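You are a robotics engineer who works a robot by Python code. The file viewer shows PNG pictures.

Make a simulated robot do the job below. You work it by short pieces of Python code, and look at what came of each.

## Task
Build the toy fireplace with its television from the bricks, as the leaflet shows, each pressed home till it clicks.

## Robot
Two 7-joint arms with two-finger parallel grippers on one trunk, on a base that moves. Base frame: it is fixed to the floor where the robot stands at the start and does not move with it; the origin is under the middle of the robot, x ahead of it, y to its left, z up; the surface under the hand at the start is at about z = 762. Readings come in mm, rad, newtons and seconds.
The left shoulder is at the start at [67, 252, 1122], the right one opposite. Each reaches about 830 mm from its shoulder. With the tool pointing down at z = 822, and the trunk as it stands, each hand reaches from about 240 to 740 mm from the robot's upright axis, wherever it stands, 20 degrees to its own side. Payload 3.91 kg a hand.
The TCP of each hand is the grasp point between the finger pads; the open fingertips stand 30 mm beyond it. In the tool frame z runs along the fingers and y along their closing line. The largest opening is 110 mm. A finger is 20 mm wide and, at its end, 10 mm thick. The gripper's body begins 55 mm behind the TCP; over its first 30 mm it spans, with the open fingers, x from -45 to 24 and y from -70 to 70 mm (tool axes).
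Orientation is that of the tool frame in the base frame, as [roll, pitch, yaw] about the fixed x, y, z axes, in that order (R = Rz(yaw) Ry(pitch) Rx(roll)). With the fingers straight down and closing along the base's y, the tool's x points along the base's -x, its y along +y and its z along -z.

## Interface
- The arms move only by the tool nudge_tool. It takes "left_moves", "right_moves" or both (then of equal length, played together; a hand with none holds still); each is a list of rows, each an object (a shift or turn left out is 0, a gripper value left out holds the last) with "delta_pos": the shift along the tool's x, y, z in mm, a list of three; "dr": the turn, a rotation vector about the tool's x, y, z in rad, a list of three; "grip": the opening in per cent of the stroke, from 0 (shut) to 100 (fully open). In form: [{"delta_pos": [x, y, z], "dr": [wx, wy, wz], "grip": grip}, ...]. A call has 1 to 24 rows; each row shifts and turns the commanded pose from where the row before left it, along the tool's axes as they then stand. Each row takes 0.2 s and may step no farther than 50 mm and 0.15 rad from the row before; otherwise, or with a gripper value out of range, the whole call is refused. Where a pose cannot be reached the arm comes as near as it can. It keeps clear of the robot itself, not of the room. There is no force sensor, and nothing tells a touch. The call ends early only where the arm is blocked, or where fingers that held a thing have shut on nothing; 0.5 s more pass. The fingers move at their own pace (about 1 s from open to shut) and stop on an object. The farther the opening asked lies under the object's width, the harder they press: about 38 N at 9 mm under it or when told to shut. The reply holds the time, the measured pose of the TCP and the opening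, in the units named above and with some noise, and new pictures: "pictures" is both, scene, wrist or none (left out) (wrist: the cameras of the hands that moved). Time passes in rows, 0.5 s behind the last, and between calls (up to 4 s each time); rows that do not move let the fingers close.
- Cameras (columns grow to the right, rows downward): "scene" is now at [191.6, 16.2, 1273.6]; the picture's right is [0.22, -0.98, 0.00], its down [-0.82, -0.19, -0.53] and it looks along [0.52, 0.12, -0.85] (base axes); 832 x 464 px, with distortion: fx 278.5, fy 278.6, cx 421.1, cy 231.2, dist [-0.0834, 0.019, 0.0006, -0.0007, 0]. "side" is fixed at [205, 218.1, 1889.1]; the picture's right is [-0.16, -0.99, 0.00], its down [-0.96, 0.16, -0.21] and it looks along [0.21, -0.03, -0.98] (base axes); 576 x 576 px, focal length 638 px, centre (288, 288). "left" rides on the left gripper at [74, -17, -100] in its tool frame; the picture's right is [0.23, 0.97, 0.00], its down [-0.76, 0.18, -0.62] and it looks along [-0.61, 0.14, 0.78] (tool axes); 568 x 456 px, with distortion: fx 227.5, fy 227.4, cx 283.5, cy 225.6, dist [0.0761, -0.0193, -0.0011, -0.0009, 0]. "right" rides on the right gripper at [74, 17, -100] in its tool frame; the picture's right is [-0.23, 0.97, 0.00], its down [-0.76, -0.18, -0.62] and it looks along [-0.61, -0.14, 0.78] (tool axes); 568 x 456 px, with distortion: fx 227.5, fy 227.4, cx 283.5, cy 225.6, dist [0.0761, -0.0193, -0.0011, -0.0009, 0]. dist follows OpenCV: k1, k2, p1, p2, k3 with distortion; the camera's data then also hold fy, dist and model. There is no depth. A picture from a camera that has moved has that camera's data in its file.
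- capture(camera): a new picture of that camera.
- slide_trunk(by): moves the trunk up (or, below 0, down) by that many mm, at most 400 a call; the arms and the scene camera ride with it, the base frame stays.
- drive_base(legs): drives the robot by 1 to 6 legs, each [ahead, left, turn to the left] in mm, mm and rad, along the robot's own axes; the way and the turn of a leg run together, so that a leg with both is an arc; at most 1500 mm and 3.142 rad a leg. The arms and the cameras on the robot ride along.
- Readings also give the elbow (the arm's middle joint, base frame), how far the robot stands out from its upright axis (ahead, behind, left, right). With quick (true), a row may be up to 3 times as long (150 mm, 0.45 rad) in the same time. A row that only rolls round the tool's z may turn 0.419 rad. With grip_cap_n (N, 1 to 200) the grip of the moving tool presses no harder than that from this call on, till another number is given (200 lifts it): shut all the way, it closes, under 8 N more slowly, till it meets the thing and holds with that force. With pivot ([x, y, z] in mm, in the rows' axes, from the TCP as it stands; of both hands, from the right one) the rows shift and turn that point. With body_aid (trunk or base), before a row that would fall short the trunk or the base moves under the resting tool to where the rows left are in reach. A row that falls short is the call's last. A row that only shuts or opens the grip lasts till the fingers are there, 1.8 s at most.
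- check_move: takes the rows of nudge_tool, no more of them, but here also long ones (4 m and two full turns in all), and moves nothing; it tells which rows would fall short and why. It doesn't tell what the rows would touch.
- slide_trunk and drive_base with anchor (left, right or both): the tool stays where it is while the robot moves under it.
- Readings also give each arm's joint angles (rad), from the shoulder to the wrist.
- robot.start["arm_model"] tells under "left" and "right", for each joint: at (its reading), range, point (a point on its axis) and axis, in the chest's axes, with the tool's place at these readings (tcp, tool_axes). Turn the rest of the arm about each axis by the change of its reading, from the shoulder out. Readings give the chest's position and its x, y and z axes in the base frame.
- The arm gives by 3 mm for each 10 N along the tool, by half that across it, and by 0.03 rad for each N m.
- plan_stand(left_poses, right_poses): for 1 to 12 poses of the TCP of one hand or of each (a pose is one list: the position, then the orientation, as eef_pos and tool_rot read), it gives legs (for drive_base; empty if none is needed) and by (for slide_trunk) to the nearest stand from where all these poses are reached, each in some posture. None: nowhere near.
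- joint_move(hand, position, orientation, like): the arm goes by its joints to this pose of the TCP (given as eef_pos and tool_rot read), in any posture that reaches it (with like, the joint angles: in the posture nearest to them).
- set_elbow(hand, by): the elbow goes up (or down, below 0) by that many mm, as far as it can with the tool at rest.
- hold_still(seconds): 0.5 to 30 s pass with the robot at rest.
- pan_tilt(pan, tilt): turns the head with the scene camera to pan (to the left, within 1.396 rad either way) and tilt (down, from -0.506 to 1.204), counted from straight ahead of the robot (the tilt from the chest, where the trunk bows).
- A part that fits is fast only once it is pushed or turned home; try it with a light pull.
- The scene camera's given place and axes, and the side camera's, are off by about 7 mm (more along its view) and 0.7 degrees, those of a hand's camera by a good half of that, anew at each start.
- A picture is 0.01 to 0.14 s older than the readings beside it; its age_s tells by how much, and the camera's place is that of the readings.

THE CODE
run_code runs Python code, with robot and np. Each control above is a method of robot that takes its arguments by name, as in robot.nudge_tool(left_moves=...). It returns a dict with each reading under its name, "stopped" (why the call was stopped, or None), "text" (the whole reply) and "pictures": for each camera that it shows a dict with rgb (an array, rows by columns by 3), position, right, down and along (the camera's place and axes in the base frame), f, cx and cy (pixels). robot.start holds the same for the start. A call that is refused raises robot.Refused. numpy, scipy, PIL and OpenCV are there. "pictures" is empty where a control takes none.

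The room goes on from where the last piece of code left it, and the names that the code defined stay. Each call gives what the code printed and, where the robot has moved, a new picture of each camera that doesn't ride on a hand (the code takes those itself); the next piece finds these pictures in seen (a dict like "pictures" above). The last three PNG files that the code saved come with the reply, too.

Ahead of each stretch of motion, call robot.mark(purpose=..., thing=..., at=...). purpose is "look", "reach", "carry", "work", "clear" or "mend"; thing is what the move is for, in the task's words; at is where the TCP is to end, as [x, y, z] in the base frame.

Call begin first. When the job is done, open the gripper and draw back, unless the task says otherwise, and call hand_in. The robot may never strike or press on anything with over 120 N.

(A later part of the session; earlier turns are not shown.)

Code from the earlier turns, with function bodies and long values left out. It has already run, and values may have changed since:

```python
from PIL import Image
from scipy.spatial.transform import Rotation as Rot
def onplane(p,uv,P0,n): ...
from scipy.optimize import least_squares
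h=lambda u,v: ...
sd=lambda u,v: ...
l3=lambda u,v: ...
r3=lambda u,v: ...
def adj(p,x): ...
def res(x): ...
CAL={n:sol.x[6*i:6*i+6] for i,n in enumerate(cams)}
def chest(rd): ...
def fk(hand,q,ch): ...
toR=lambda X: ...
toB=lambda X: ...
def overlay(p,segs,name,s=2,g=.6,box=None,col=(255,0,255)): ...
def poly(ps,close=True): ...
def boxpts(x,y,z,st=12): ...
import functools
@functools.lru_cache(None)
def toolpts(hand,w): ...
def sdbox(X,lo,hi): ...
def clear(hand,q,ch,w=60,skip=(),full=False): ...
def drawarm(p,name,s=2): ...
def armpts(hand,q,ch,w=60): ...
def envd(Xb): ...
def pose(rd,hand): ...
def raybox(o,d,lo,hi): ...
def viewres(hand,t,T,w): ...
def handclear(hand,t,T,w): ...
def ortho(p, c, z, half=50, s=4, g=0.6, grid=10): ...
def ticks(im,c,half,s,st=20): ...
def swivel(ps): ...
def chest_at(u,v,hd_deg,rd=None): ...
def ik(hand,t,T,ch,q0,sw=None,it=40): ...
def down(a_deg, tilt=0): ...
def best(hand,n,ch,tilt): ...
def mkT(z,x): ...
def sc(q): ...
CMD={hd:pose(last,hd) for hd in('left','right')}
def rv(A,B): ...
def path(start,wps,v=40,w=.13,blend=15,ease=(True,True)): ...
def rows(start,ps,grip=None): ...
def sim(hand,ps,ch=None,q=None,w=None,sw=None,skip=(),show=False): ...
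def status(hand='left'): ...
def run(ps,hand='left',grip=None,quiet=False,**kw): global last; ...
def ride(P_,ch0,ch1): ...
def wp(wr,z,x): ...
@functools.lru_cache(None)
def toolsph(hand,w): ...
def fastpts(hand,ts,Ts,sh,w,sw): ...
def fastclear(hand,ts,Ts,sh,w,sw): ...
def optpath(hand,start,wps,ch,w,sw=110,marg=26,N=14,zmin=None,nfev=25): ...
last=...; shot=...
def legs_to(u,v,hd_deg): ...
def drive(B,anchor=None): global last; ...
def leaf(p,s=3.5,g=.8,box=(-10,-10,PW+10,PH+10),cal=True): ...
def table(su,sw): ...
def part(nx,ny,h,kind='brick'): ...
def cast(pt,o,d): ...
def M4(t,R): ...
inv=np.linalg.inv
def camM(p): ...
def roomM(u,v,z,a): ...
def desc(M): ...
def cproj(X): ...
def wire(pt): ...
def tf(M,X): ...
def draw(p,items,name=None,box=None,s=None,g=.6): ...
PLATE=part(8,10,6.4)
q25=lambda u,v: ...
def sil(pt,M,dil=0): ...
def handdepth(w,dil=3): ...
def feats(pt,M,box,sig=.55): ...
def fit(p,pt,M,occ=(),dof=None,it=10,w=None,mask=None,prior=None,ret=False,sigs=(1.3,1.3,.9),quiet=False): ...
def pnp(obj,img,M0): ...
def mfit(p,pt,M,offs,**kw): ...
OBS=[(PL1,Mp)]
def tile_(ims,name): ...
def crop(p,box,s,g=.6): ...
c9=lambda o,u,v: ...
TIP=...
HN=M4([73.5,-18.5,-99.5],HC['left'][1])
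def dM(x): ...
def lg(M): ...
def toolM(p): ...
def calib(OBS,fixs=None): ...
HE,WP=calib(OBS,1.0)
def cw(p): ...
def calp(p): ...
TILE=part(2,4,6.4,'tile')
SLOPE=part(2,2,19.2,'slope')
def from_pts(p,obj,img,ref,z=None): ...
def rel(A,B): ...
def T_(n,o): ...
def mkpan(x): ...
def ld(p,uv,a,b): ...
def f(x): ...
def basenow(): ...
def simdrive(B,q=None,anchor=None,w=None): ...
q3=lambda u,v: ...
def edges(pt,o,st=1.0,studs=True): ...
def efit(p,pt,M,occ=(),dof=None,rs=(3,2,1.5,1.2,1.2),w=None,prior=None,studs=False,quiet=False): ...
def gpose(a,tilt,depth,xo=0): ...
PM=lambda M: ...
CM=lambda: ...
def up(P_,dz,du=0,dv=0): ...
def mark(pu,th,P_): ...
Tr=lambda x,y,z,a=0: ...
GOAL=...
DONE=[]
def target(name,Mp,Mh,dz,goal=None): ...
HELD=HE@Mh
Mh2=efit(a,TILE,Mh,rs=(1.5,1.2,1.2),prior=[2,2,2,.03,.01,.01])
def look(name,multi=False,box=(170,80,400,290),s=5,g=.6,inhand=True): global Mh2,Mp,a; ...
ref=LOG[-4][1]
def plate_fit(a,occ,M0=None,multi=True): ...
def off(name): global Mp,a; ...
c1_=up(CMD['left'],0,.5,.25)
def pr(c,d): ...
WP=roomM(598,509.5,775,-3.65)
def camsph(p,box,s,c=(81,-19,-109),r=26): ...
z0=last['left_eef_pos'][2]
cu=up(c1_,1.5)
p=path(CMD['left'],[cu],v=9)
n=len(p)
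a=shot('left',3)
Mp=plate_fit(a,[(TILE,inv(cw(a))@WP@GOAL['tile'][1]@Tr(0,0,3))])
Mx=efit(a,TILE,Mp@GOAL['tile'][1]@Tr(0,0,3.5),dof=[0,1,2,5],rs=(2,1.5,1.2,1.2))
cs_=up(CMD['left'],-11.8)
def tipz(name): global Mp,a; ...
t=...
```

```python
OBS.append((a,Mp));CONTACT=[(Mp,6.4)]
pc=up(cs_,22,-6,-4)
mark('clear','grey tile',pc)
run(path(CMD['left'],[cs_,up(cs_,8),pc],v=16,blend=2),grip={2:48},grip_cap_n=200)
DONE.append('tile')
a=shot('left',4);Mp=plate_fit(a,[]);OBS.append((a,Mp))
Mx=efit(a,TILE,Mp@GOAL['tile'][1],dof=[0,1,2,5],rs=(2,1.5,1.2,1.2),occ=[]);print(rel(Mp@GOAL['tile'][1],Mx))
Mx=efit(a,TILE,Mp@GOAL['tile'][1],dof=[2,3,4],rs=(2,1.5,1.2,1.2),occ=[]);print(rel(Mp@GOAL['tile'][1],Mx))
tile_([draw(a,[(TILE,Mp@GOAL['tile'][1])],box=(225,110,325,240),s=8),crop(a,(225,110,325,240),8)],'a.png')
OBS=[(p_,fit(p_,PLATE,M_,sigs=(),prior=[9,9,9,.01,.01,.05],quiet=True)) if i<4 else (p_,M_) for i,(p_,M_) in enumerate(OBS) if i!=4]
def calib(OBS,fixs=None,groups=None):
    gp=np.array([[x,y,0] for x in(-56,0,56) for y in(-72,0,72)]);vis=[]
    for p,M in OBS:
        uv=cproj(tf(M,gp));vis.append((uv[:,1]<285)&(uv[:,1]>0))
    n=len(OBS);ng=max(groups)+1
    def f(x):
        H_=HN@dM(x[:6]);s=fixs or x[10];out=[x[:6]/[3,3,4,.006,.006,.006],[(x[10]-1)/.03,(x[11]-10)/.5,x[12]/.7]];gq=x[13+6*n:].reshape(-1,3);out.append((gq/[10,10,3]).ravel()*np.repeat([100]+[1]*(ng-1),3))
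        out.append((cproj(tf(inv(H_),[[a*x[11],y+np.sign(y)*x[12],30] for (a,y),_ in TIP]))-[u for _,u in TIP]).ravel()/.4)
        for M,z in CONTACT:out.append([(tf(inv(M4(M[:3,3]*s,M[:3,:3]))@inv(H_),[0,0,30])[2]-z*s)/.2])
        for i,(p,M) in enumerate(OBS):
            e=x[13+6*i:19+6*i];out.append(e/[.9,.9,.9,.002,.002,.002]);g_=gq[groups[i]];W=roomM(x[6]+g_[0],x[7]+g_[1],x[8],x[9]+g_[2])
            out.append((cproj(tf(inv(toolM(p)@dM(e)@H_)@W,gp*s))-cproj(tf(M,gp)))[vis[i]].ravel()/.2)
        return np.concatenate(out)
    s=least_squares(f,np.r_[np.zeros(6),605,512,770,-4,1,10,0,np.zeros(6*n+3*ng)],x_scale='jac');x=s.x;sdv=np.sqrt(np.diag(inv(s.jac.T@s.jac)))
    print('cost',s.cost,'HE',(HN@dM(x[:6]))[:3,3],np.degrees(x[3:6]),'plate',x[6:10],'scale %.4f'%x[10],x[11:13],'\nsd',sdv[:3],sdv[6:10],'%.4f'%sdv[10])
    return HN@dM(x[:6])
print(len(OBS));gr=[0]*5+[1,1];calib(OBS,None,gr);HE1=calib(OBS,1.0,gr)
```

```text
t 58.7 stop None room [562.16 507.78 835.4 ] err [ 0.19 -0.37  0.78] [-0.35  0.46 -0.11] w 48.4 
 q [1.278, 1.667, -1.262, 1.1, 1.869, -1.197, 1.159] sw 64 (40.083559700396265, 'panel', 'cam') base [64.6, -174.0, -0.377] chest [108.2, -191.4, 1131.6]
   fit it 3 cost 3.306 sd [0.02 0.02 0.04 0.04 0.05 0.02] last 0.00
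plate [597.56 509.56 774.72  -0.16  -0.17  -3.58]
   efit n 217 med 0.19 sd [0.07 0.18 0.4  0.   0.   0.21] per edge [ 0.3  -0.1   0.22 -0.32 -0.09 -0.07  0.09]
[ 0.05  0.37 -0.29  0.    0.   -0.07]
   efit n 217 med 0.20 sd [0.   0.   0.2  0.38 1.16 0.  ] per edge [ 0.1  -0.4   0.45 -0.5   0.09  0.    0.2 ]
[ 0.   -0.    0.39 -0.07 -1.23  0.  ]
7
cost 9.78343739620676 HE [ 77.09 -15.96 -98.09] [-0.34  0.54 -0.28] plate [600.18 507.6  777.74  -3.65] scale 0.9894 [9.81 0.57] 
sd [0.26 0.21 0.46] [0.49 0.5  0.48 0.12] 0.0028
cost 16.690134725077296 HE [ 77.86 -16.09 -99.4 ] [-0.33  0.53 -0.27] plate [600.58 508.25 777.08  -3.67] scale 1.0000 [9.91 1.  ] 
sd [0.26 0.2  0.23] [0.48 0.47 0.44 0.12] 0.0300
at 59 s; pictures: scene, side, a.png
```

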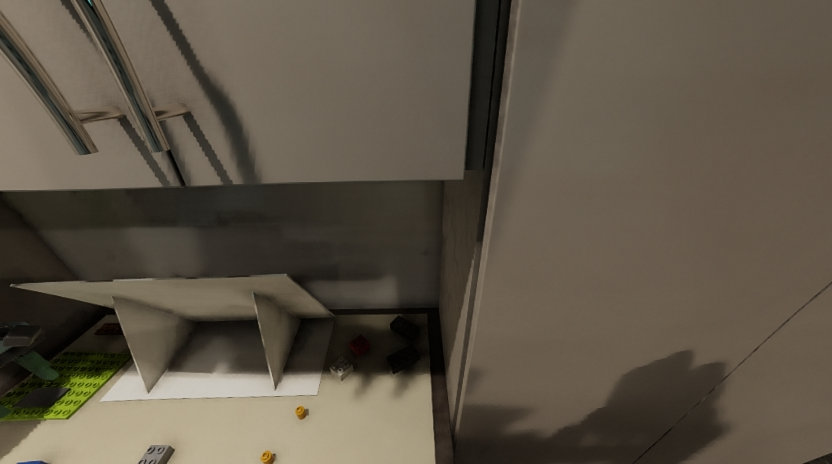

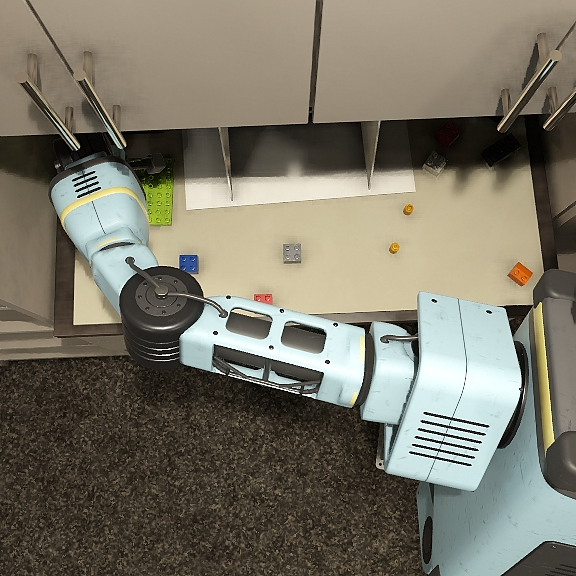

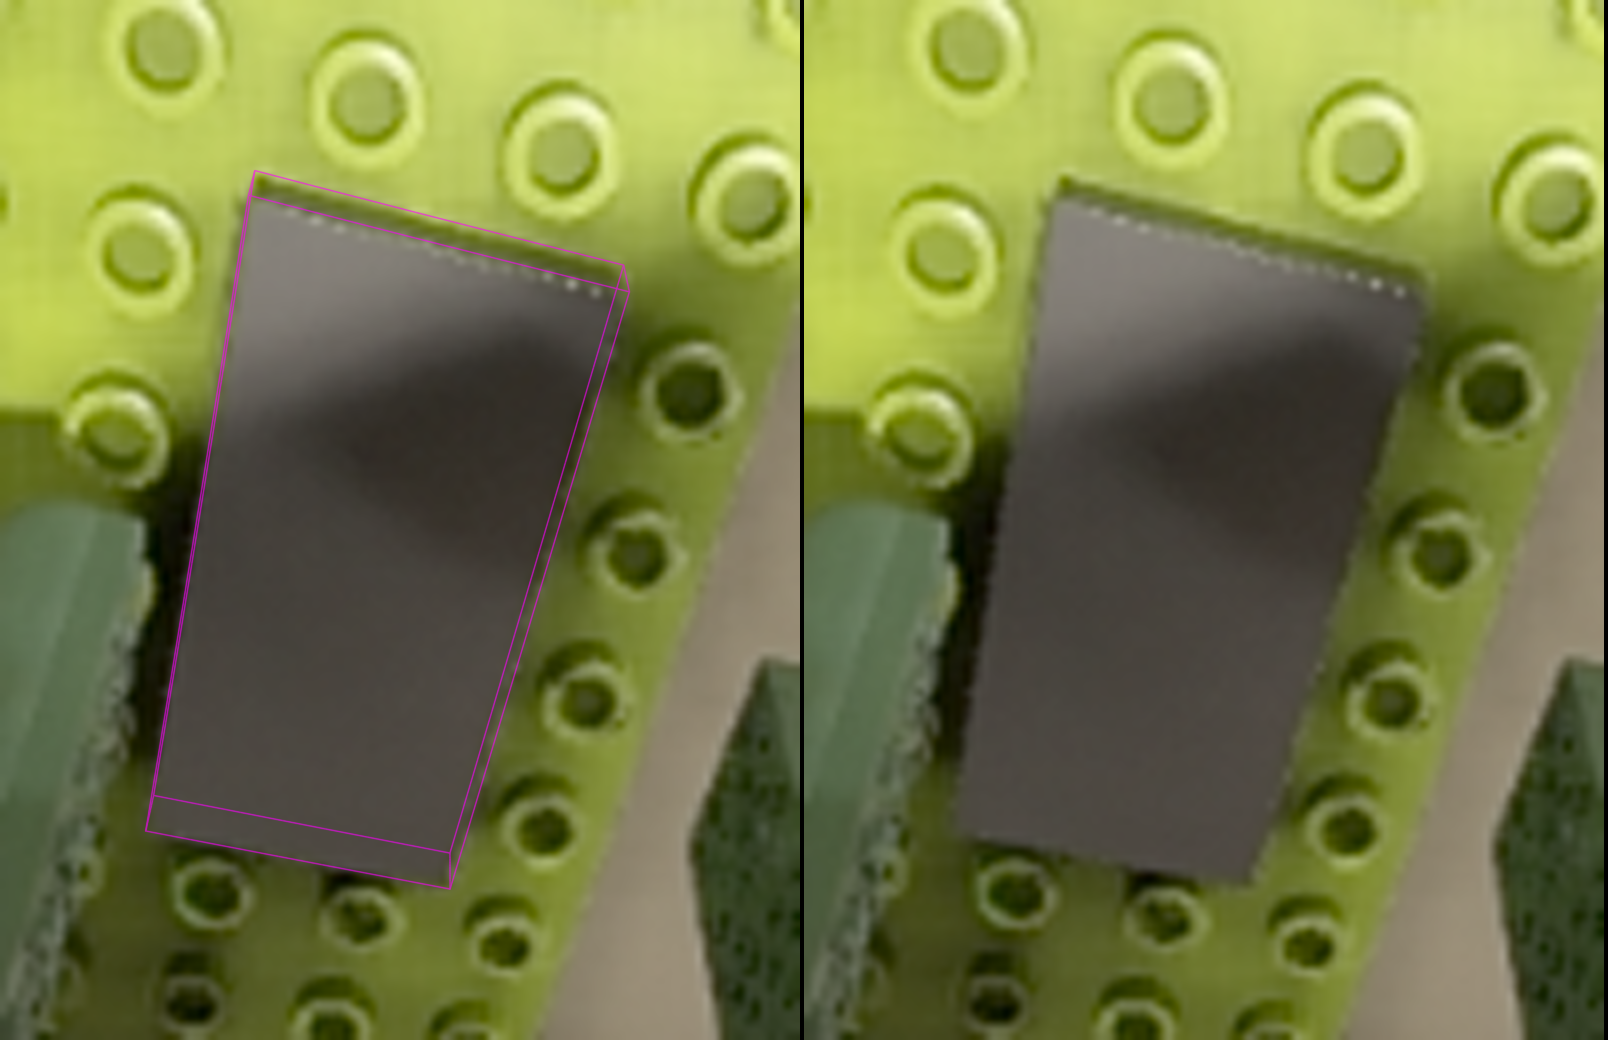

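```python
HE=HE1;WP=cw(a)@Mp;d_=desc(WP);print(d_);WP=roomM(d_[0],d_[1],777.2,d_[5]);ZT=770.6
@functools.lru_cache(None)
def toolpts(hand,w):
    s=-1 if hand=='left' else 1
    A=[];lab=[]
    def add(a,l): A.append(np.array(a,float));lab.extend([l]*len(a))
    for sg_ in(1,-1):
        add(boxpts((-10,10),sorted((sg_*w/2,sg_*(w/2+10.5))),(10,30),10),'tip')
        add(boxpts((-10,10),sorted((sg_*w/2,sg_*(w/2+16))),(-70,10),10),'finger')
    add(boxpts((-24,24),(-53,53),(-100,-55),15),'body')
    add(boxpts((-47,-24),(-25,25),(-105,-55),15),'motor')
    add([[0,0,-115,36],[0,0,-135,38],[0,0,-155,38]],'neck')
    add([[80,s*17,-106,20],[55,s*12,-120,14],[78,s*18,-138,10],[55,s*12,-150,10]],'cam')
    return np.vstack(A),np.array(lab)
Dn=adj(seen['side'],CAL['side'])
Image.fromarray(ticks(ortho(Dn,(405,-180),ZT+19,50,8),(405,-180),50,8,10)).save('a.png')
WO=roomM(407,-185,ZT+19.2,133);GO=gpose(180,0,12.5,2)
hv=up(PM(WO@GO),28)
o=optpath('left',CMD['left'],[(toB([495,420,870]),down(70)),(toB([470,100,870]),down(15)),up(hv,20)],chest(last),48,sw=95,marg=35,zmin=850)
p=path(CMD['left'],o+[hv],v=45,w=.14,blend=12);q=sim('left',p);q=sim('left',[PM(WO@GO)],q=q)
pl=PM(WP@GOAL['orange'][1]@GO)
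o_=optpath('left',up(hv,15),[(toB([470,100,870]),down(40)),(toB([495,420,870]),down(140)),up(pl,35)],chest(last),32,sw=85,marg=30,zmin=850)
p_=path(hv,o_+[pl],v=45,w=.14,blend=12);sim('left',p_,q=q,w=32)
```

```text
[597.71 508.17 777.24  -0.05  -0.09  -3.53]
n 20 worst (35.0, 'panel', 'wrist', 1) bad [] q [ 1.49  0.44 -1.38  2.26  1.12 -1.84  1.15] sw 115
n 1 worst (52.0, 'right', 'wrist', 0) bad [] q [ 1.45  0.45 -1.43  2.23  1.05 -1.79  1.12] sw 114
n 31 worst (18.8, 'panel', 'fore', 30) bad [] q [ 1.22  1.42 -0.99  0.8   1.67 -1.32  2.67] sw 79
at 59 s; pictures: a.png
```

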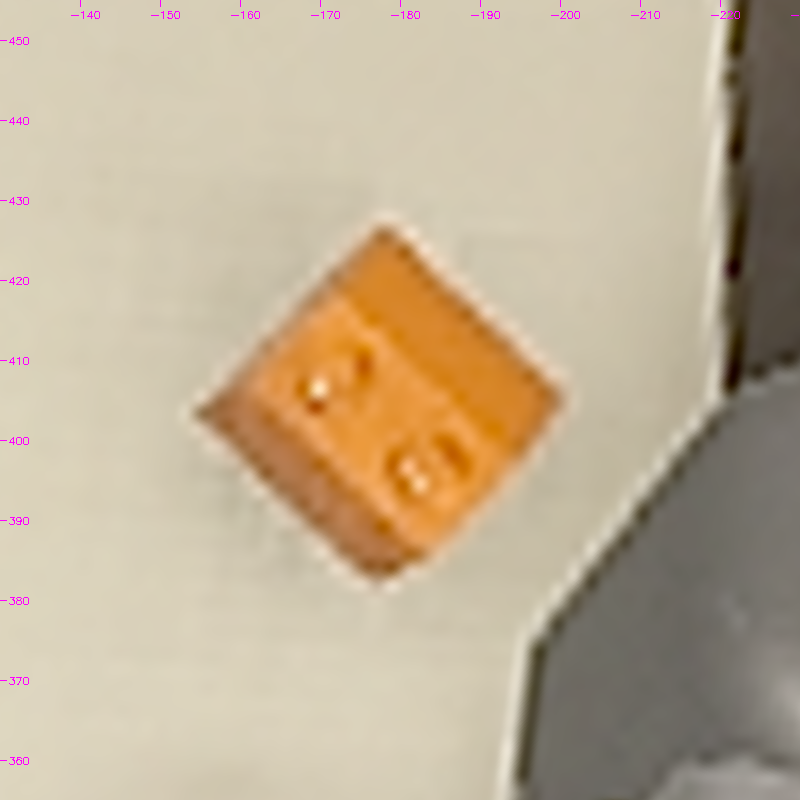

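```python
ck=robot.check_move(left_moves=rows(CMD['left'],p))['text'];print(ck);assert 'every row' in ck
mark('reach','orange slope brick',PM(WO@GO))
run(p)
def find(pt,W,rs=(6,4,3,2,1.5,1.2),n=4,name='a.png',g=.6,pic=None):
    global a
    a=pic or shot('left',n);M=inv(cw(a))@W
    M=efit(a,pt,M,dof=[0,1,5],rs=rs);print('fixed z',desc(cw(a)@M))
    M2=efit(a,pt,M,dof=[0,1,2,5],rs=(1.5,1.2,1.2),quiet=True);print('edge   ',desc(cw(a)@M2))
    M3=fit(a,pt,M2,dof=[0,1,2,5],sigs=(),it=15);print('photo  ',desc(cw(a)@M3))
    tile_([draw(a,[(pt,M),(pt,M3)],g=g),crop(a,(60,0,500,330),2,g)],name)
    return M,M2,M3
Ms=find(SLOPE,WO)
```

```text
every row is in reach
t 63.1 stop None room [ 406.18 -182.62  840.5 ] err [0.55 0.91 5.2 ] [ 0.38 -0.12 -0.17] w 48.4 
 q [1.6, 0.454, -1.473, 2.272, 1.183, -1.744, 1.206] sw 108 (36.368745915028356, 'panel', 'elbow') base [64.6, -174.0, -0.377] chest [108.2, -191.3, 1131.8]
   efit n 216 med 0.29 sd [0.12 0.11 0.   0.   0.   0.52] per edge [ 0.06 -0.1  -0.65 -0.02  0.19  0.24 -0.81  0.32 -1.59  0.2 ]
fixed z [ 407.65 -185.35  789.8     0.      0.    136.18]
edge    [ 407.44 -185.25  789.81    0.      0.    136.  ]
   fit it 6 cost 3.538 sd [0.3  0.11 0.69 0.   0.   0.33] last 0.00
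photo   [ 407.97 -185.62  788.39    0.      0.    136.55]
at 63 s; pictures: scene, side, a.png
```

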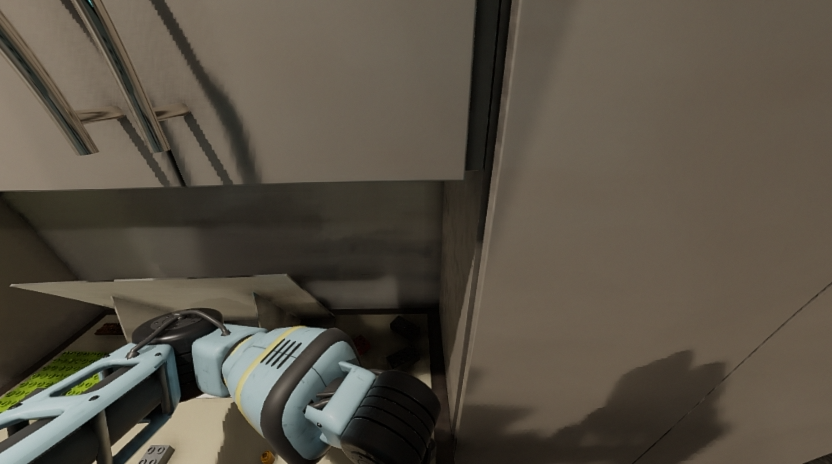

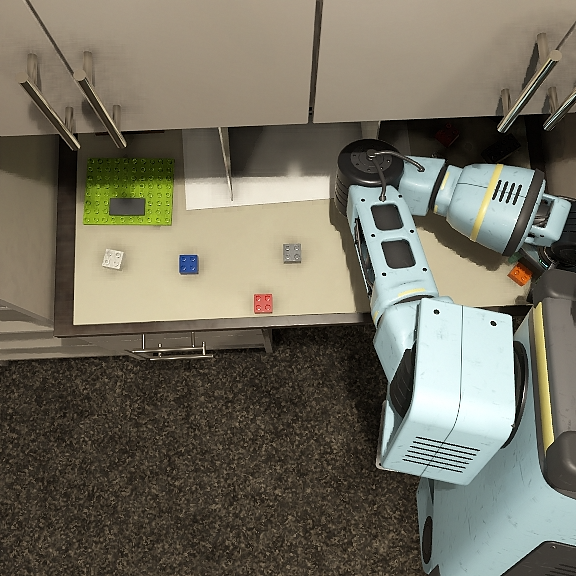

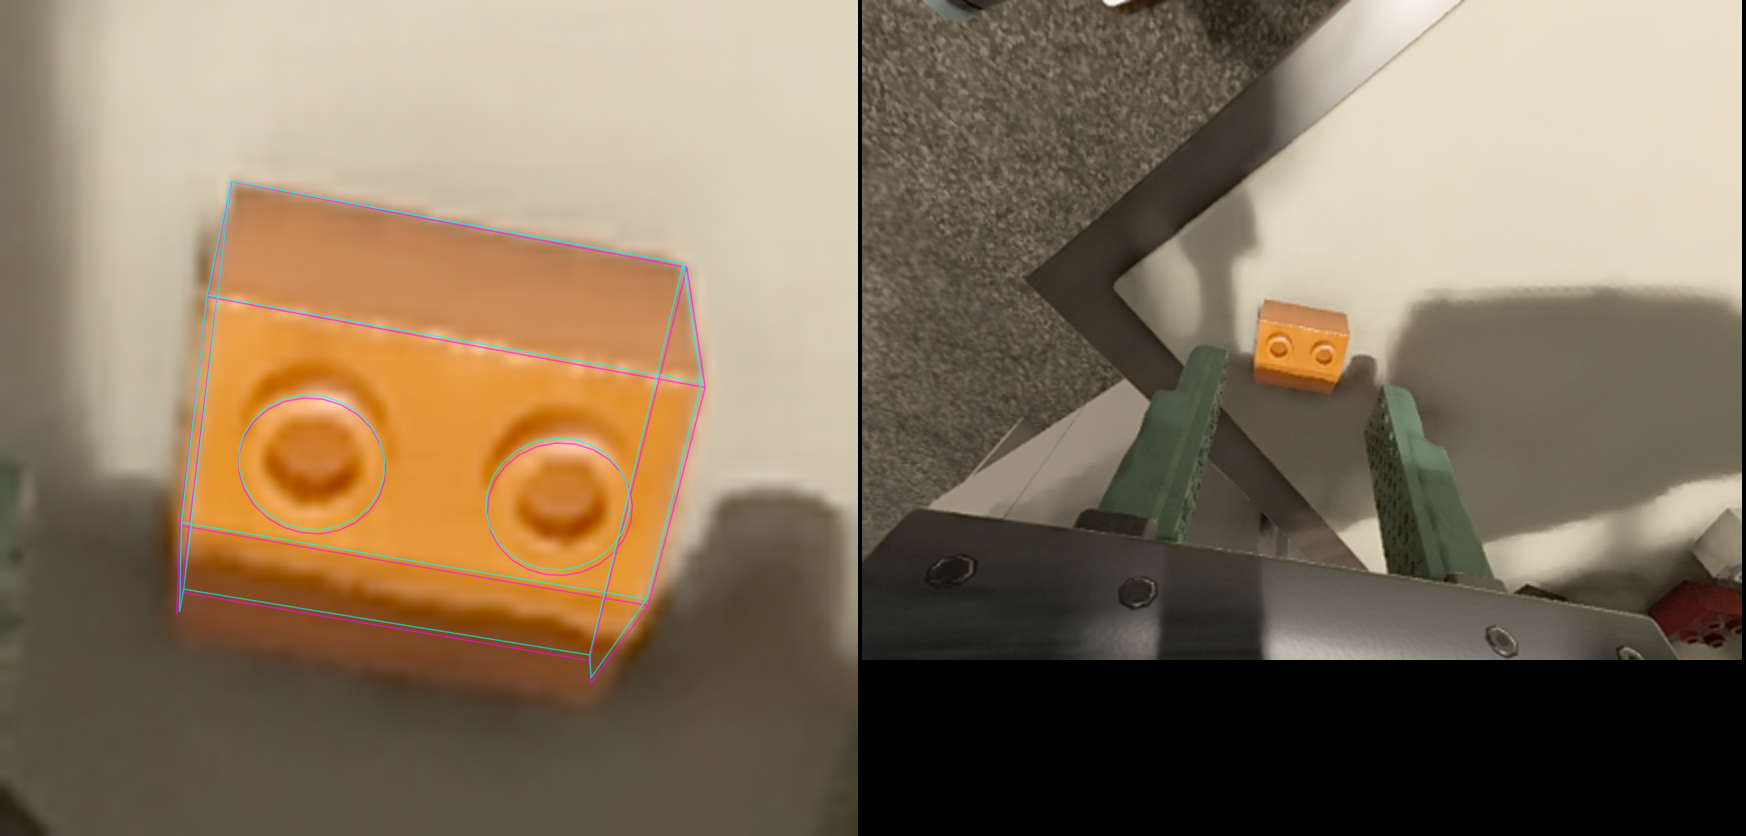

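```python
def sync(): CMD['left']=(np.array(last['left_eef_pos']),CMD['left'][1])
CMD['left']=(CMD['left'][0],Rot.from_rotvec(.0062*toB([-.976,.22,0])).as_matrix()@CMD['left'][1]);sync()
for lip in(5,6.4,7.5,9):
    SLOPE['lip']=lip;print(lip,fit(a,SLOPE,Ms[2],dof=[0,1,2,5],sigs=(),ret=True,quiet=True)[1])
SLOPE['lip']=6.6
Ms=find(SLOPE,cw(a)@Ms[2],rs=(1.5,1.2),pic=a)
def grasp(thing,M,Gp,wopen=None,cap=200):
    tg=PM(CM()@HE@M@Gp);print('grasp at',toR(tg[0]),toR(tg[0]-CMD['left'][0]),np.degrees(rv(CMD['left'][1],tg[1])))
    dz=(CMD['left'][0]-tg[0])[2];mark('reach',thing,tg)
    p=path(CMD['left'],[up(tg,dz*.6),tg],v=13,blend=3);sim('left',p)
    g={len(p):0}
    if wopen:g[0]=wopen
    run(p+[p[-1]],grip=g,grip_cap_n=cap)
def held(pt,Gp,**kw):
    global a,HELD
    a=shot('left',4);W=cw(a)@inv(HE)@inv(Gp);d_=desc(W)
    Ms=find(pt,roomM(*d_[[0,1,2,5]]),rs=(3,2,1.5,1.2),pic=a,**kw)
    for M in Ms:print('in hand vs plan',rel(inv(Gp),HE@M))
    return Ms
grasp('orange slope brick',Ms[2],GO)
Ms=held(SLOPE,GO)
```

```text
5 3.5258579562254795
6.4 3.470299222107426
7.5 3.443449308835504
9 3.425918810797037
   efit n 212 med 0.20 sd [0.08 0.1  0.   0.   0.   0.41] per edge [ 0.2  -0.01 -0.43 -0.2   0.07  0.26  0.31 -0.03 -0.22  0.12]
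fixed z [ 408.05 -185.62  788.39    0.      0.    136.07]
edge    [ 407.44 -185.15  789.99    0.      0.    136.35]
   fit it 2 cost 3.445 sd [0.29 0.1  0.66 0.   0.   0.32] last 0.00
photo   [ 407.88 -185.57  788.68    0.      0.    136.56]
grasp at [ 405.87 -184.06  805.96] [ -0.31  -1.44 -34.54] [-0.26  0.07 -3.17]
n 5 worst (37.7, 'panel', 'elbow', 0) bad [] q [ 1.55  0.46 -1.53  2.23  1.09 -1.7   1.22] sw 108
t 65.2 stop None room [ 403.99 -184.59  805.6 ] err [-1.88 -0.53 -0.36] [ 0.16  0.18 -0.09] w 30.4 
 q [1.538, 0.456, -1.524, 2.229, 1.086, -1.702, 1.227] sw 109 (50.89205947765005, 'panel', 'elbow') base [64.6, -174.0, -0.377] chest [108.2, -191.4, 1131.8]
   efit n 120 med 0.37 sd [0.1  0.25 0.   0.   0.   0.63] per edge [ 0.05 -0.14  0.18 -0.2  -0.48  0.44]
fixed z [ 407.14 -186.47  788.98    0.      0.    137.85]
edge    [ 405.5  -185.97  791.44    0.      0.    136.33]
   fit it 14 cost 3.956 sd [0.38 0.2  0.7  0.   0.   0.37] last 0.45
photo   [ 401.77 -184.79  799.14    0.      0.    136.26]
in hand vs plan [-1.44 -0.5   0.   -0.23 -0.04  1.37]
in hand vs plan [ 0.09  0.26  2.45 -0.23 -0.04 -0.15]
in hand vs plan [ 3.61  2.01 10.15 -0.23 -0.05 -0.22]
at 65 s; pictures: scene, side, a.png
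```

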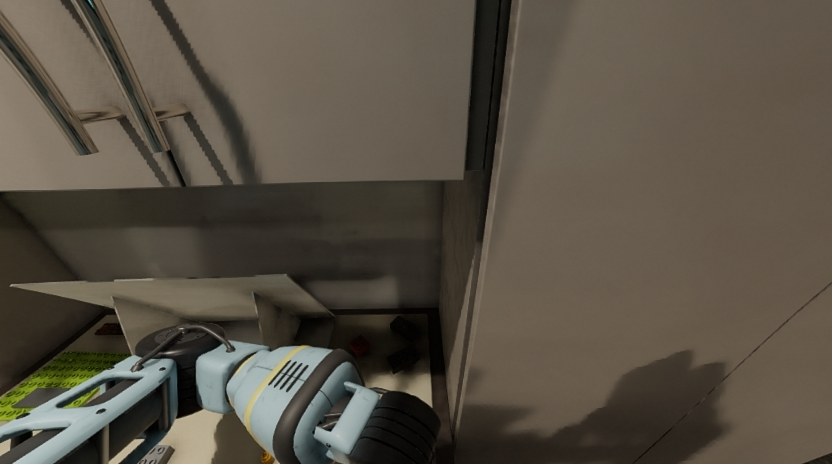

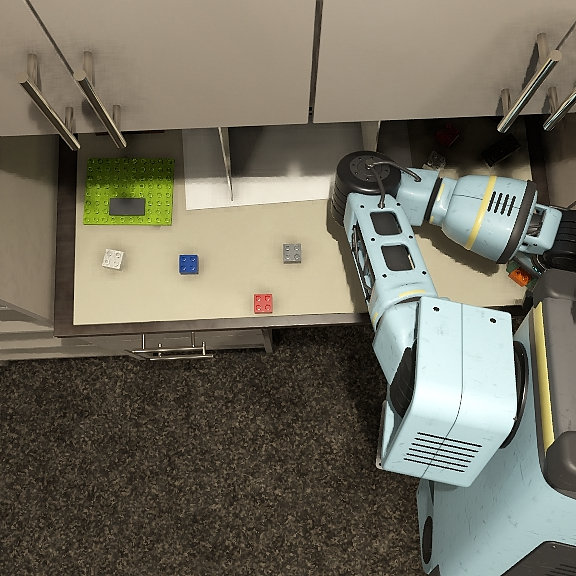

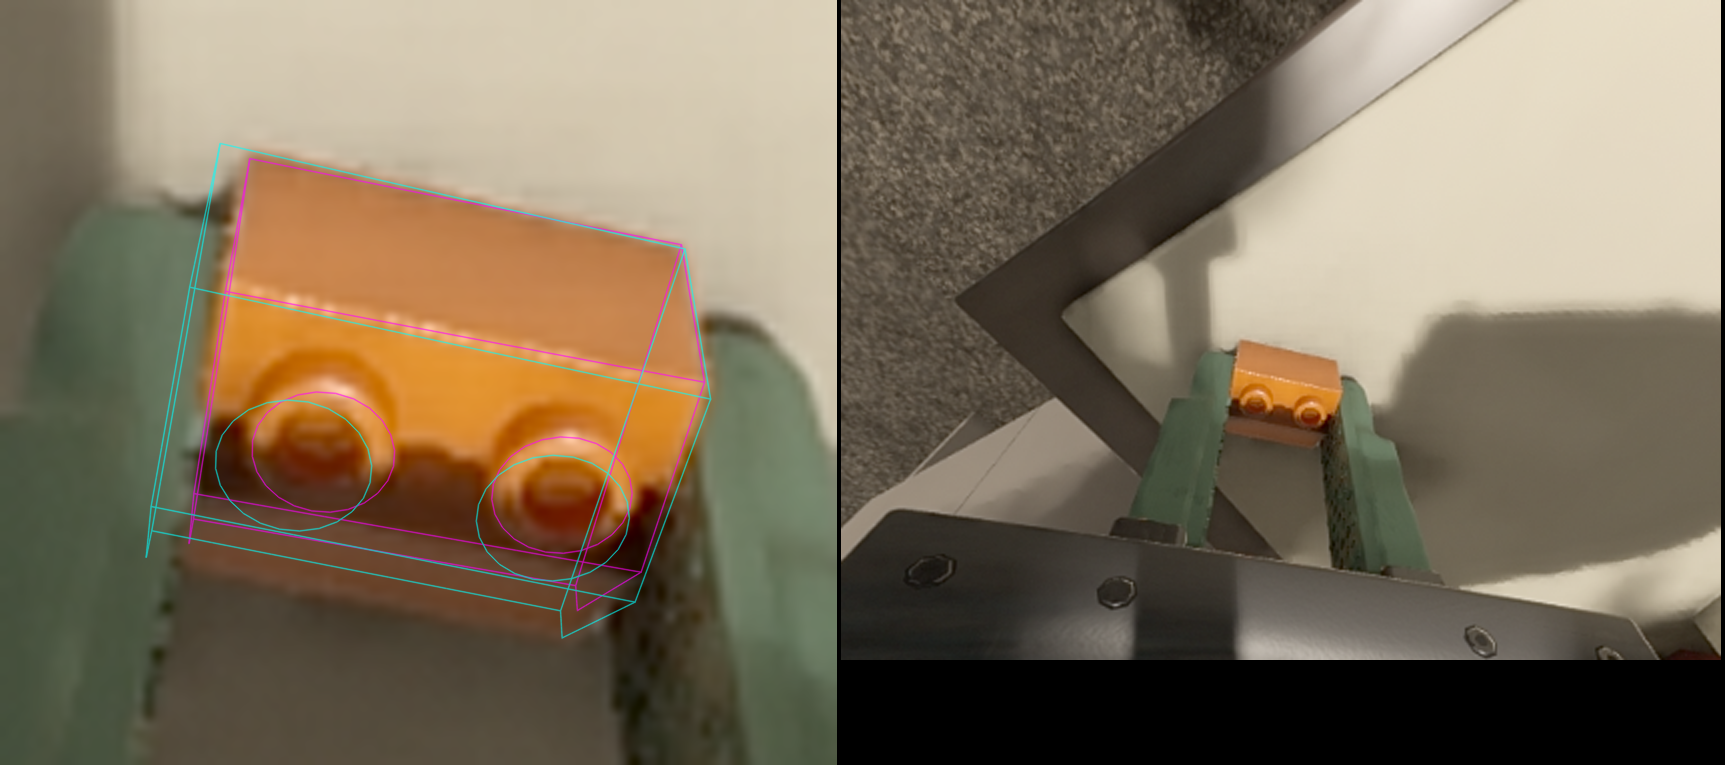

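```python
_hd=handdepth
HD={'dil':3}
@functools.lru_cache(64)
def _hdc(w,dil): return _hd(w,dil)
def handdepth(w,dil=None): return _hdc(round(float(w),1),dil or HD['dil'])
def inhand(pt,M,pic,zs=1.5,name='a.png',g=.6,rs=(2.5,1.5,1.2,1.2)):
    # free: tool x, tool z, and a little y and yaw
    Rt=(HE@M)[:3,:3].T;B=np.zeros((6,4));B[:3,0]=Rt[:,0];B[:3,1]=Rt[:,1];B[:3,2]=[0,0,1];B[:3,0]-=B[2,0]*B[:3,2];B[5,3]=1
    HD['dil']=1;out=[]
    for st in(False,True):
        M1=efit(pic,pt,M,dof=B,rs=rs,prior=[3,.3,zs,.008],studs=st);print('in hand',rel(M,M1));out.append(M1)
    HD['dil']=3
    if name:draw(pic,[(pt,m) for m in out],name,g=g)
    return out
SLOPE['lip']=9.6
Mi=inhand(SLOPE,inv(HE)@inv(GO)@Tr(-.5,0,1.5),a)
Mh=Mi[1];HELD=HE@Mh
def carry(name,thing,vias,dz=14,lift=40,w=.14,sw=85,marg=30,go=True,pre=(25,-8,-4),zmin=850):
    pl=PM(WP@GOAL[name][1]@inv(HELD));hv=up(pl,dz);s0=up(CMD['left'],lift) if lift else CMD['left']
    o=optpath('left',s0,list(vias)+[up(hv,*pre)],chest(last),last['left_gripper_width'],sw=sw,marg=marg,zmin=zmin)
    p=path(CMD['left'],([s0] if lift else [])+o+[hv],v=45,w=w,blend=12);q=sim('left',p);sim('left',[pl],q=q);print(np.array([toR(t) for t,_ in p]).round().T)
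    mark('carry',thing,pl);return p
p=carry('orange','orange slope brick',[(toB([470,100,870]),down(40)),(toB([495,420,870]),down(140))])
```

```text
efit n 153 med 0.21 sd [0.31 0.14 0.55 0.   0.   0.34] per edge [-0.09  0.85 -0.2  -0.1   0.31 -0.09 -0.09 -1.2 ]
in hand [ 0.33  0.13  0.4  -0.    0.    0.02]
   efit n 252 med 0.21 sd [0.28 0.1  0.48 0.   0.   0.31] per edge [-0.21  0.85 -0.24 -0.09  0.19 -0.2  -0.21 -1.2  -0.05 -0.01  0.1  -0.  ]
in hand [ 0.43  0.11  0.44 -0.    0.    0.06]
n 31 worst (19.3, 'panel', 'fore', 30) bad [] q [ 1.42  1.45 -1.22  0.82  1.72 -1.31  2.67] sw 76
n 1 worst (18.0, 'panel', 'fore', 0) bad [] q [ 1.39  1.43 -1.23  0.79  1.74 -1.28  2.66] sw 75
[[ 406.  408.  413.  419.  424.  428.  432.  436.  438.  440.  441.  441.  441.  441.  441.  442.  442.  444.  445.  448.  452.  458.  465.  475.  490.  508.
   535.  564.  596.  611.  616.]
 [-184. -176. -148. -120.  -92.  -63.  -36.   -8.   20.   48.   75.  103.  131.  159.  186.  214.  241.  268.  295.  322.  348.  373.  398.  421.  442.  461.
   475.  488.  499.  505.  507.]
 [ 824.  846.  850.  852.  853.  853.  853.  853.  852.  852.  852.  852.  852.  852.  851.  851.  851.  851.  851.  851.  851.  850.  850.  850.  850.  850.
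   850.  850.  850.  838.  826.]]
at 65 s; pictures: a.png
```

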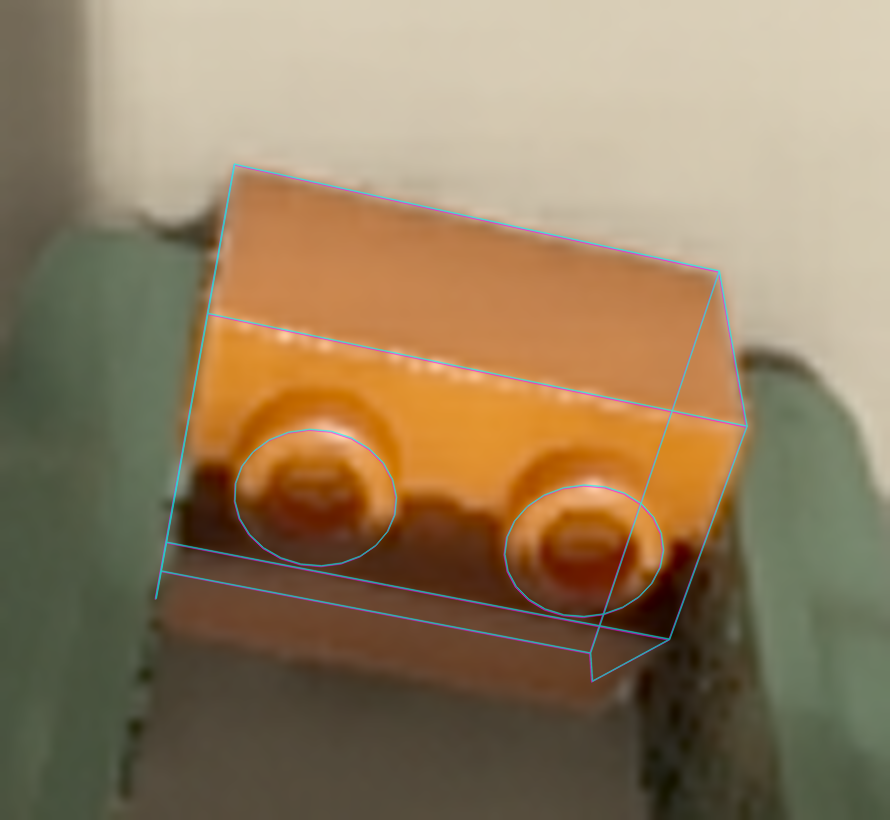

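```python
c=CMD['left'];mark('reach','orange slope brick',up(c,3))
run([c,up(c,3),up(c,3),up(c,3)],grip={0:36,3:0})
a=shot('left',4);Mi=inhand(SLOPE,Mh@Tr(0,0,-2.7),a);Mh=Mi[1];HELD=HE@Mh;print('tip depth',-tf(inv(HELD),[0,0,30])[2])
p=carry('orange','orange slope brick',[(toB([470,100,870]),down(40)),(toB([495,420,870]),down(140))],zmin=858)
def go(p,**kw):
    R_=rows(CMD['left'],p if len(p)<=24 else p[1::2]+[p[-1]])
    ck=robot.check_move(left_moves=R_)['text'];assert 'every row' in ck,ck
    run(p,**kw)
def resamp(p,n):
    # fewer rows (roll-heavy paths)
    return p
go(p);sync()
def hover(name,box=(100,30,450,330),s=3,g=.6):
    global a,Mp,Mh2,WP
    pt=GOAL[name][0];a=shot('left',3);Mh2=inhand(pt,Mh,a,name=None,rs=(1.5,1.2,1.2))[1]
    Mp=plate_fit(a,[(pt,Mh)]);e=rel(Mp@GOAL[name][1],Mh);print('offset',e,rel(Mp@GOAL[name][1],Mh2))
    draw(a,[(PLATE,Mp),(pt,Mh)]+[(GOAL[n][0],Mp@GOAL[n][1]) for n in DONE[-1:]],'a.png',box=box,s=s,g=g);return e
e=hover('orange');OBS.append((a,Mp));gr.append(1)
```

```text
t 66.9 stop None room [ 403.87 -183.5   807.5 ] err [-2.    0.57 -1.46] [ 0.16  0.06 -0.14] w 30.4 
 q [1.541, 0.456, -1.518, 2.234, 1.093, -1.705, 1.23] sw 109 (50.0507093021984, 'panel', 'elbow') base [64.6, -174.0, -0.377] chest [108.2, -191.4, 1131.8]
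   efit n 157 med 0.21 sd [0.31 0.13 0.56 0.   0.   0.34] per edge [-0.   -1.19 -0.1  -0.1   0.31 -0.09 -0.09 -1.19]
in hand [ 0.    0.07 -0.15 -0.    0.   -0.11]
   efit n 255 med 0.27 sd [0.29 0.11 0.49 0.   0.   0.32] per edge [-0.01 -1.2  -0.1   0.01  0.18 -0.23 -0.23 -1.22  0.12 -0.17  0.04  0.09]
in hand [ 0.04  0.07 -0.26 -0.    0.   -0.12]
tip depth 11.4784177154926
n 32 worst (19.8, 'panel', 'fore', 31) bad [] q [ 1.42  1.46 -1.22  0.82  1.71 -1.32  2.68] sw 77
n 1 worst (18.3, 'panel', 'fore', 0) bad [] q [ 1.4   1.44 -1.23  0.8   1.73 -1.29  2.67] sw 75
[[ 406.  407.  413.  419.  424.  429.  433.  436.  438.  440.  441.  441.  441.  440.  440.  439.  439.  439.  440.  442.  444.  449.  454.  462.  473.  489.
   508.  535.  564.  596.  611.  616.]
 [-184. -177. -150. -122.  -95.  -68.  -41.  -14.   12.   39.   66.   93.  120.  147.  174.  201.  227.  254.  280.  306.  332.  357.  381.  404.  427.  446.
   464.  477.  489.  499.  505.  507.]
 [ 826.  849.  857.  863.  866.  868.  869.  870.  870.  870.  869.  869.  868.  867.  867.  866.  865.  864.  863.  862.  861.  860.  859.  859.  858.  858.
   858.  858.  857.  854.  841.  829.]]
t 74.1 stop None room [614.15 504.83 827.3 ] err [-1.56 -2.04 -1.62] [-0.15 -0.17  0.35] w 30.4 
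 q [1.45, 1.466, -1.271, 0.843, 1.733, -1.306, 2.681] sw 75 (19.74619018642163, 'panel', 'fore') base [64.6, -174.0, -0.377] chest [109.8, -191.5, 1133.5]
   efit n 157 med 0.19 sd [0.29 0.13 0.48 0.   0.   0.32] per edge [-0.01 -0.19 -0.01 -0.01 -0.11 -0.06  0.09  0.1 ]
in hand [ 0.09 -0.14  0.36 -0.    0.   -0.08]
   efit n 255 med 0.19 sd [0.27 0.11 0.44 0.   0.   0.3 ] per edge [ 0.08 -0.27  0.1   0.1  -0.2  -0.1   0.09  0.   -0.02 -0.19  0.1  -0.3 ]
in hand [ 0.03 -0.1   0.19 -0.    0.   -0.09]
   fit it 2 cost 3.045 sd [0.02 0.02 0.04 0.04 0.04 0.02] last 0.00
plate [600.21 506.1  777.32  -0.1   -0.13  -3.54]
offset [-3.32 -3.48 13.71 -0.14  0.28 -0.16] [-3.29 -3.58 13.9  -0.15  0.28 -0.25]
at 74 s; pictures: scene, side, a.png
```

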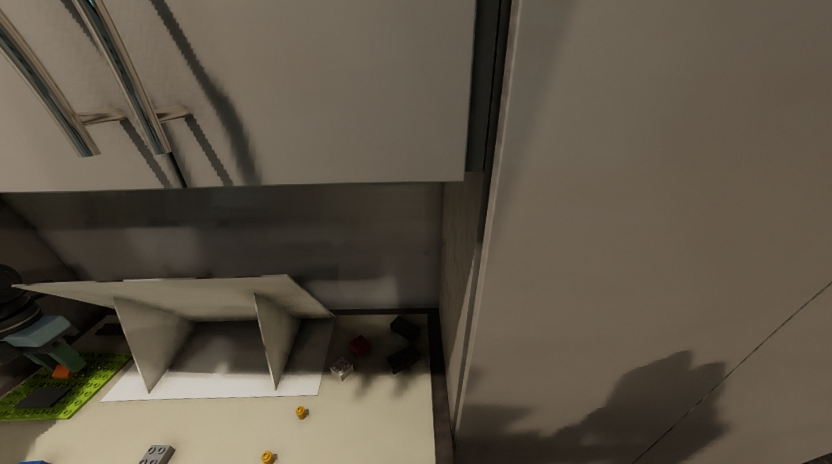

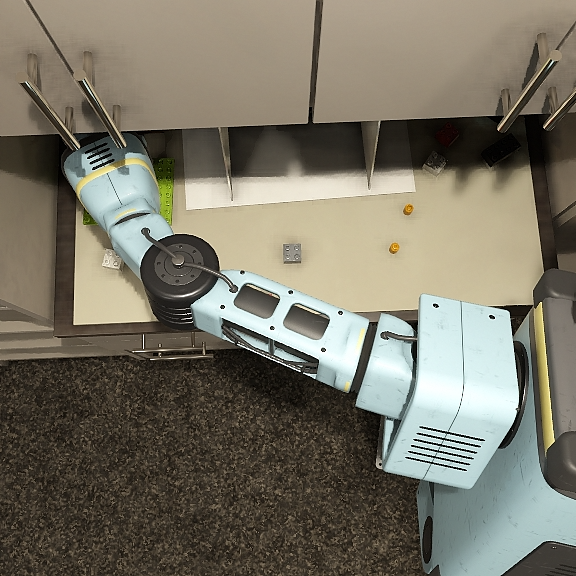

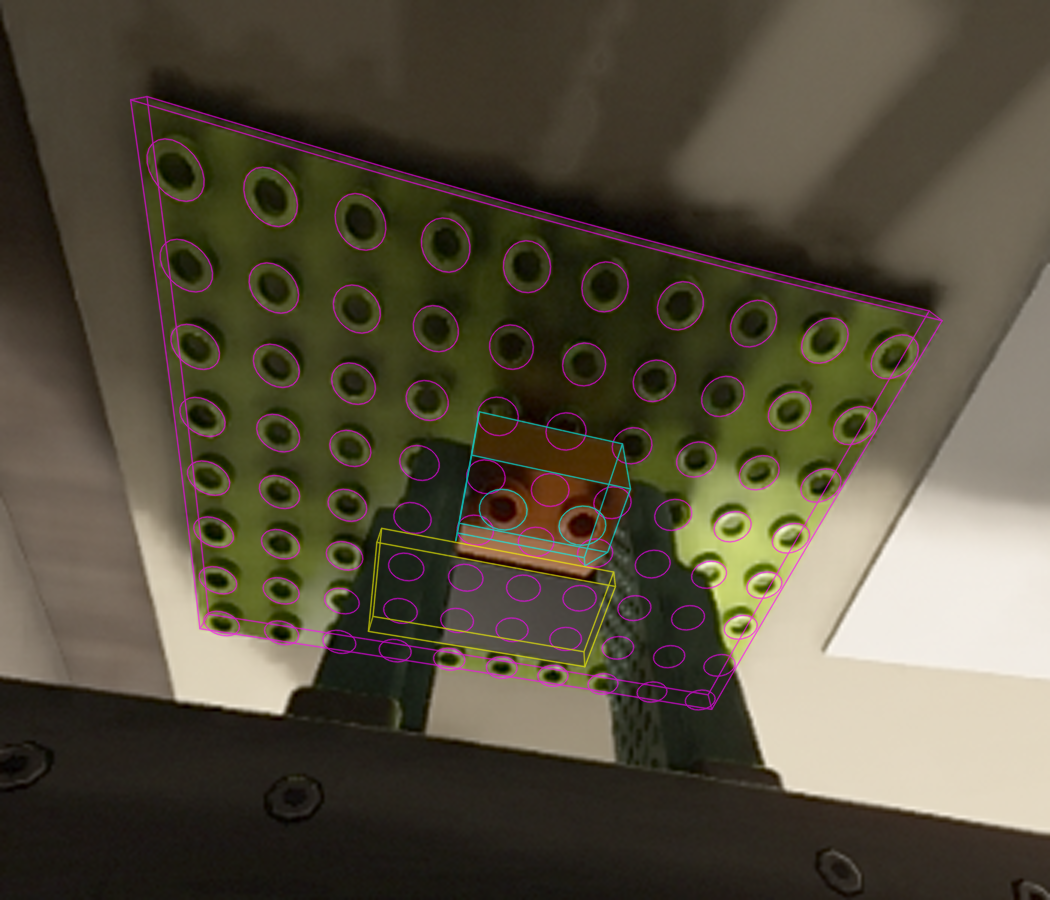

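```python
def step(name,dz,v=5,rot=True):
    tg=target(name,Mp,Mh,dz)
    if not rot:
        e=rel(Mp@GOAL[name][1],Mh);tg=(CMD['left'][0]+WP[:3,:3]@(np.array([0,0,dz])-e[:3]),CMD['left'][1])
    d=(CMD['left'][0]-tg[0])[2]
    run(path(CMD['left'],[up(tg,d*.55),tg],v=v,blend=1),quiet=True);return off(name)
e=step('orange',7,v=8)
e=step('orange',2,v=4,rot=False)
```

```text
fit it 2 cost 3.077 sd [0.03 0.02 0.04 0.04 0.04 0.02] last 0.00
plate [600.47 506.78 777.64  -0.03  -0.11  -3.52]
offset [ 0.43  0.26  7.4  -0.04  0.17  0.27] tcp [618.44 508.65 822.6 ]
   fit it 1 cost 3.114 sd [0.03 0.02 0.03 0.04 0.04 0.02] last 0.01
plate [600.08 507.78 777.27  -0.08  -0.05  -3.51]
offset [-0.55 -0.03  2.59 -0.02  0.17  0.25] tcp [617.61 508.86 816.4 ]
at 76 s; pictures: scene, side
```

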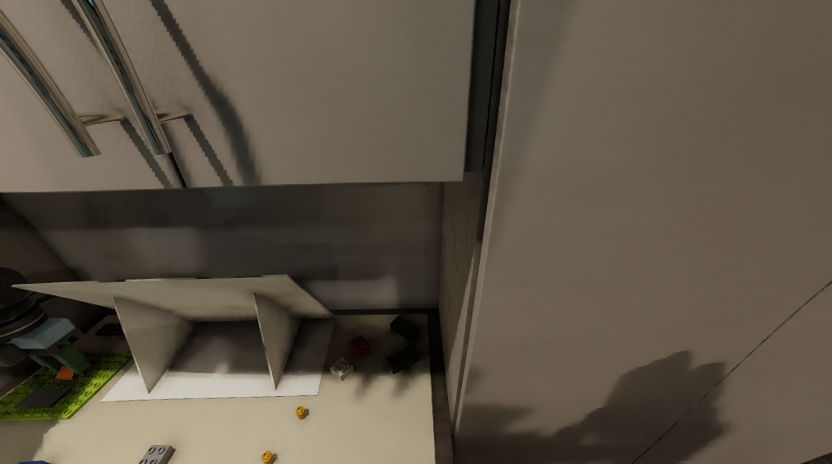

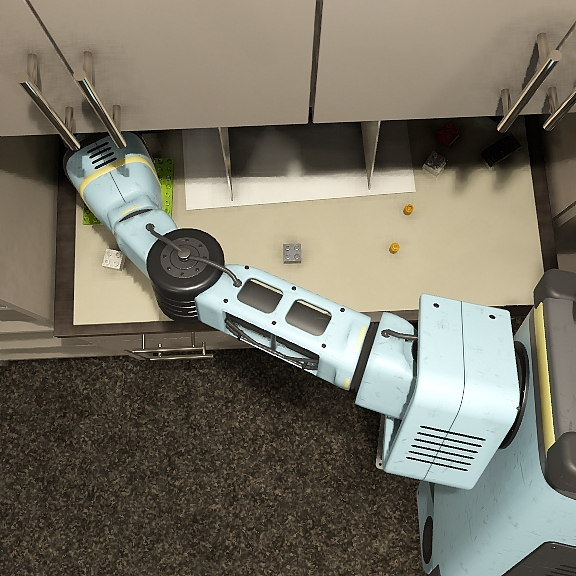

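```python
def press(name,thing,d=12,drop=2.6):
    global SEAT
    SEAT=up(CMD['left'],-drop);mark('work',thing,SEAT)
    run(path(CMD['left'],[SEAT,pr(SEAT,d)],v=5,blend=1,ease=(False,True)),quiet=True);return hover(name)
def pull(name,dz=2.5):
    run(path(CMD['left'],[SEAT,up(SEAT,dz)],v=7,blend=1,ease=(False,True)),quiet=True);return hover(name)
e=press('orange','orange slope brick')
if e[2]<.6:e=pull('orange')
```

```text
efit n 157 med 0.20 sd [0.31 0.14 0.54 0.   0.   0.35] per edge [ 0.11 -1.2  -0.09 -0.09 -0.    0.05 -0.1  -0.8 ]
in hand [ 0.03 -0.03  0.35 -0.    0.   -0.03]
   efit n 255 med 0.21 sd [0.29 0.11 0.48 0.   0.   0.32] per edge [ 0.1  -1.21 -0.2  -0.2  -0.2  -0.11 -0.21 -1.01 -0.05 -0.2   0.11 -0.29]
in hand [-0.   -0.06  0.13 -0.    0.   -0.02]
   fit it 1 cost 3.071 sd [0.02 0.02 0.03 0.04 0.04 0.02] last 0.01
plate [600.84 506.85 777.38  -0.08  -0.02  -3.43]
offset [-0.57 -0.02 -0.79 -0.04 -0.06  0.32] [-0.57 -0.08 -0.66 -0.04 -0.06  0.3 ]
   efit n 157 med 0.20 sd [0.32 0.13 0.55 0.   0.   0.35] per edge [ 0.21 -1.21 -0.   -0.1  -0.01  0.04 -0.2  -0.71]
in hand [ 0.04 -0.    0.38 -0.    0.    0.01]
   efit n 255 med 0.20 sd [0.3  0.11 0.49 0.   0.   0.32] per edge [ 0.09 -1.19 -0.09 -0.09 -0.2  -0.09 -0.3  -0.79  0.   -0.21  0.11 -0.39]
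in hand [ 0.05 -0.03  0.2  -0.    0.    0.04]
   fit it 2 cost 3.038 sd [0.02 0.02 0.03 0.04 0.04 0.02] last 0.00
plate [601.66 507.41 777.65  -0.08  -0.08  -3.44]
offset [-0.57 -0.06 -0.78  0.02 -0.08  0.29] [-0.52 -0.1  -0.57  0.01 -0.08  0.33]
at 78 s; pictures: scene, side, a.png
```

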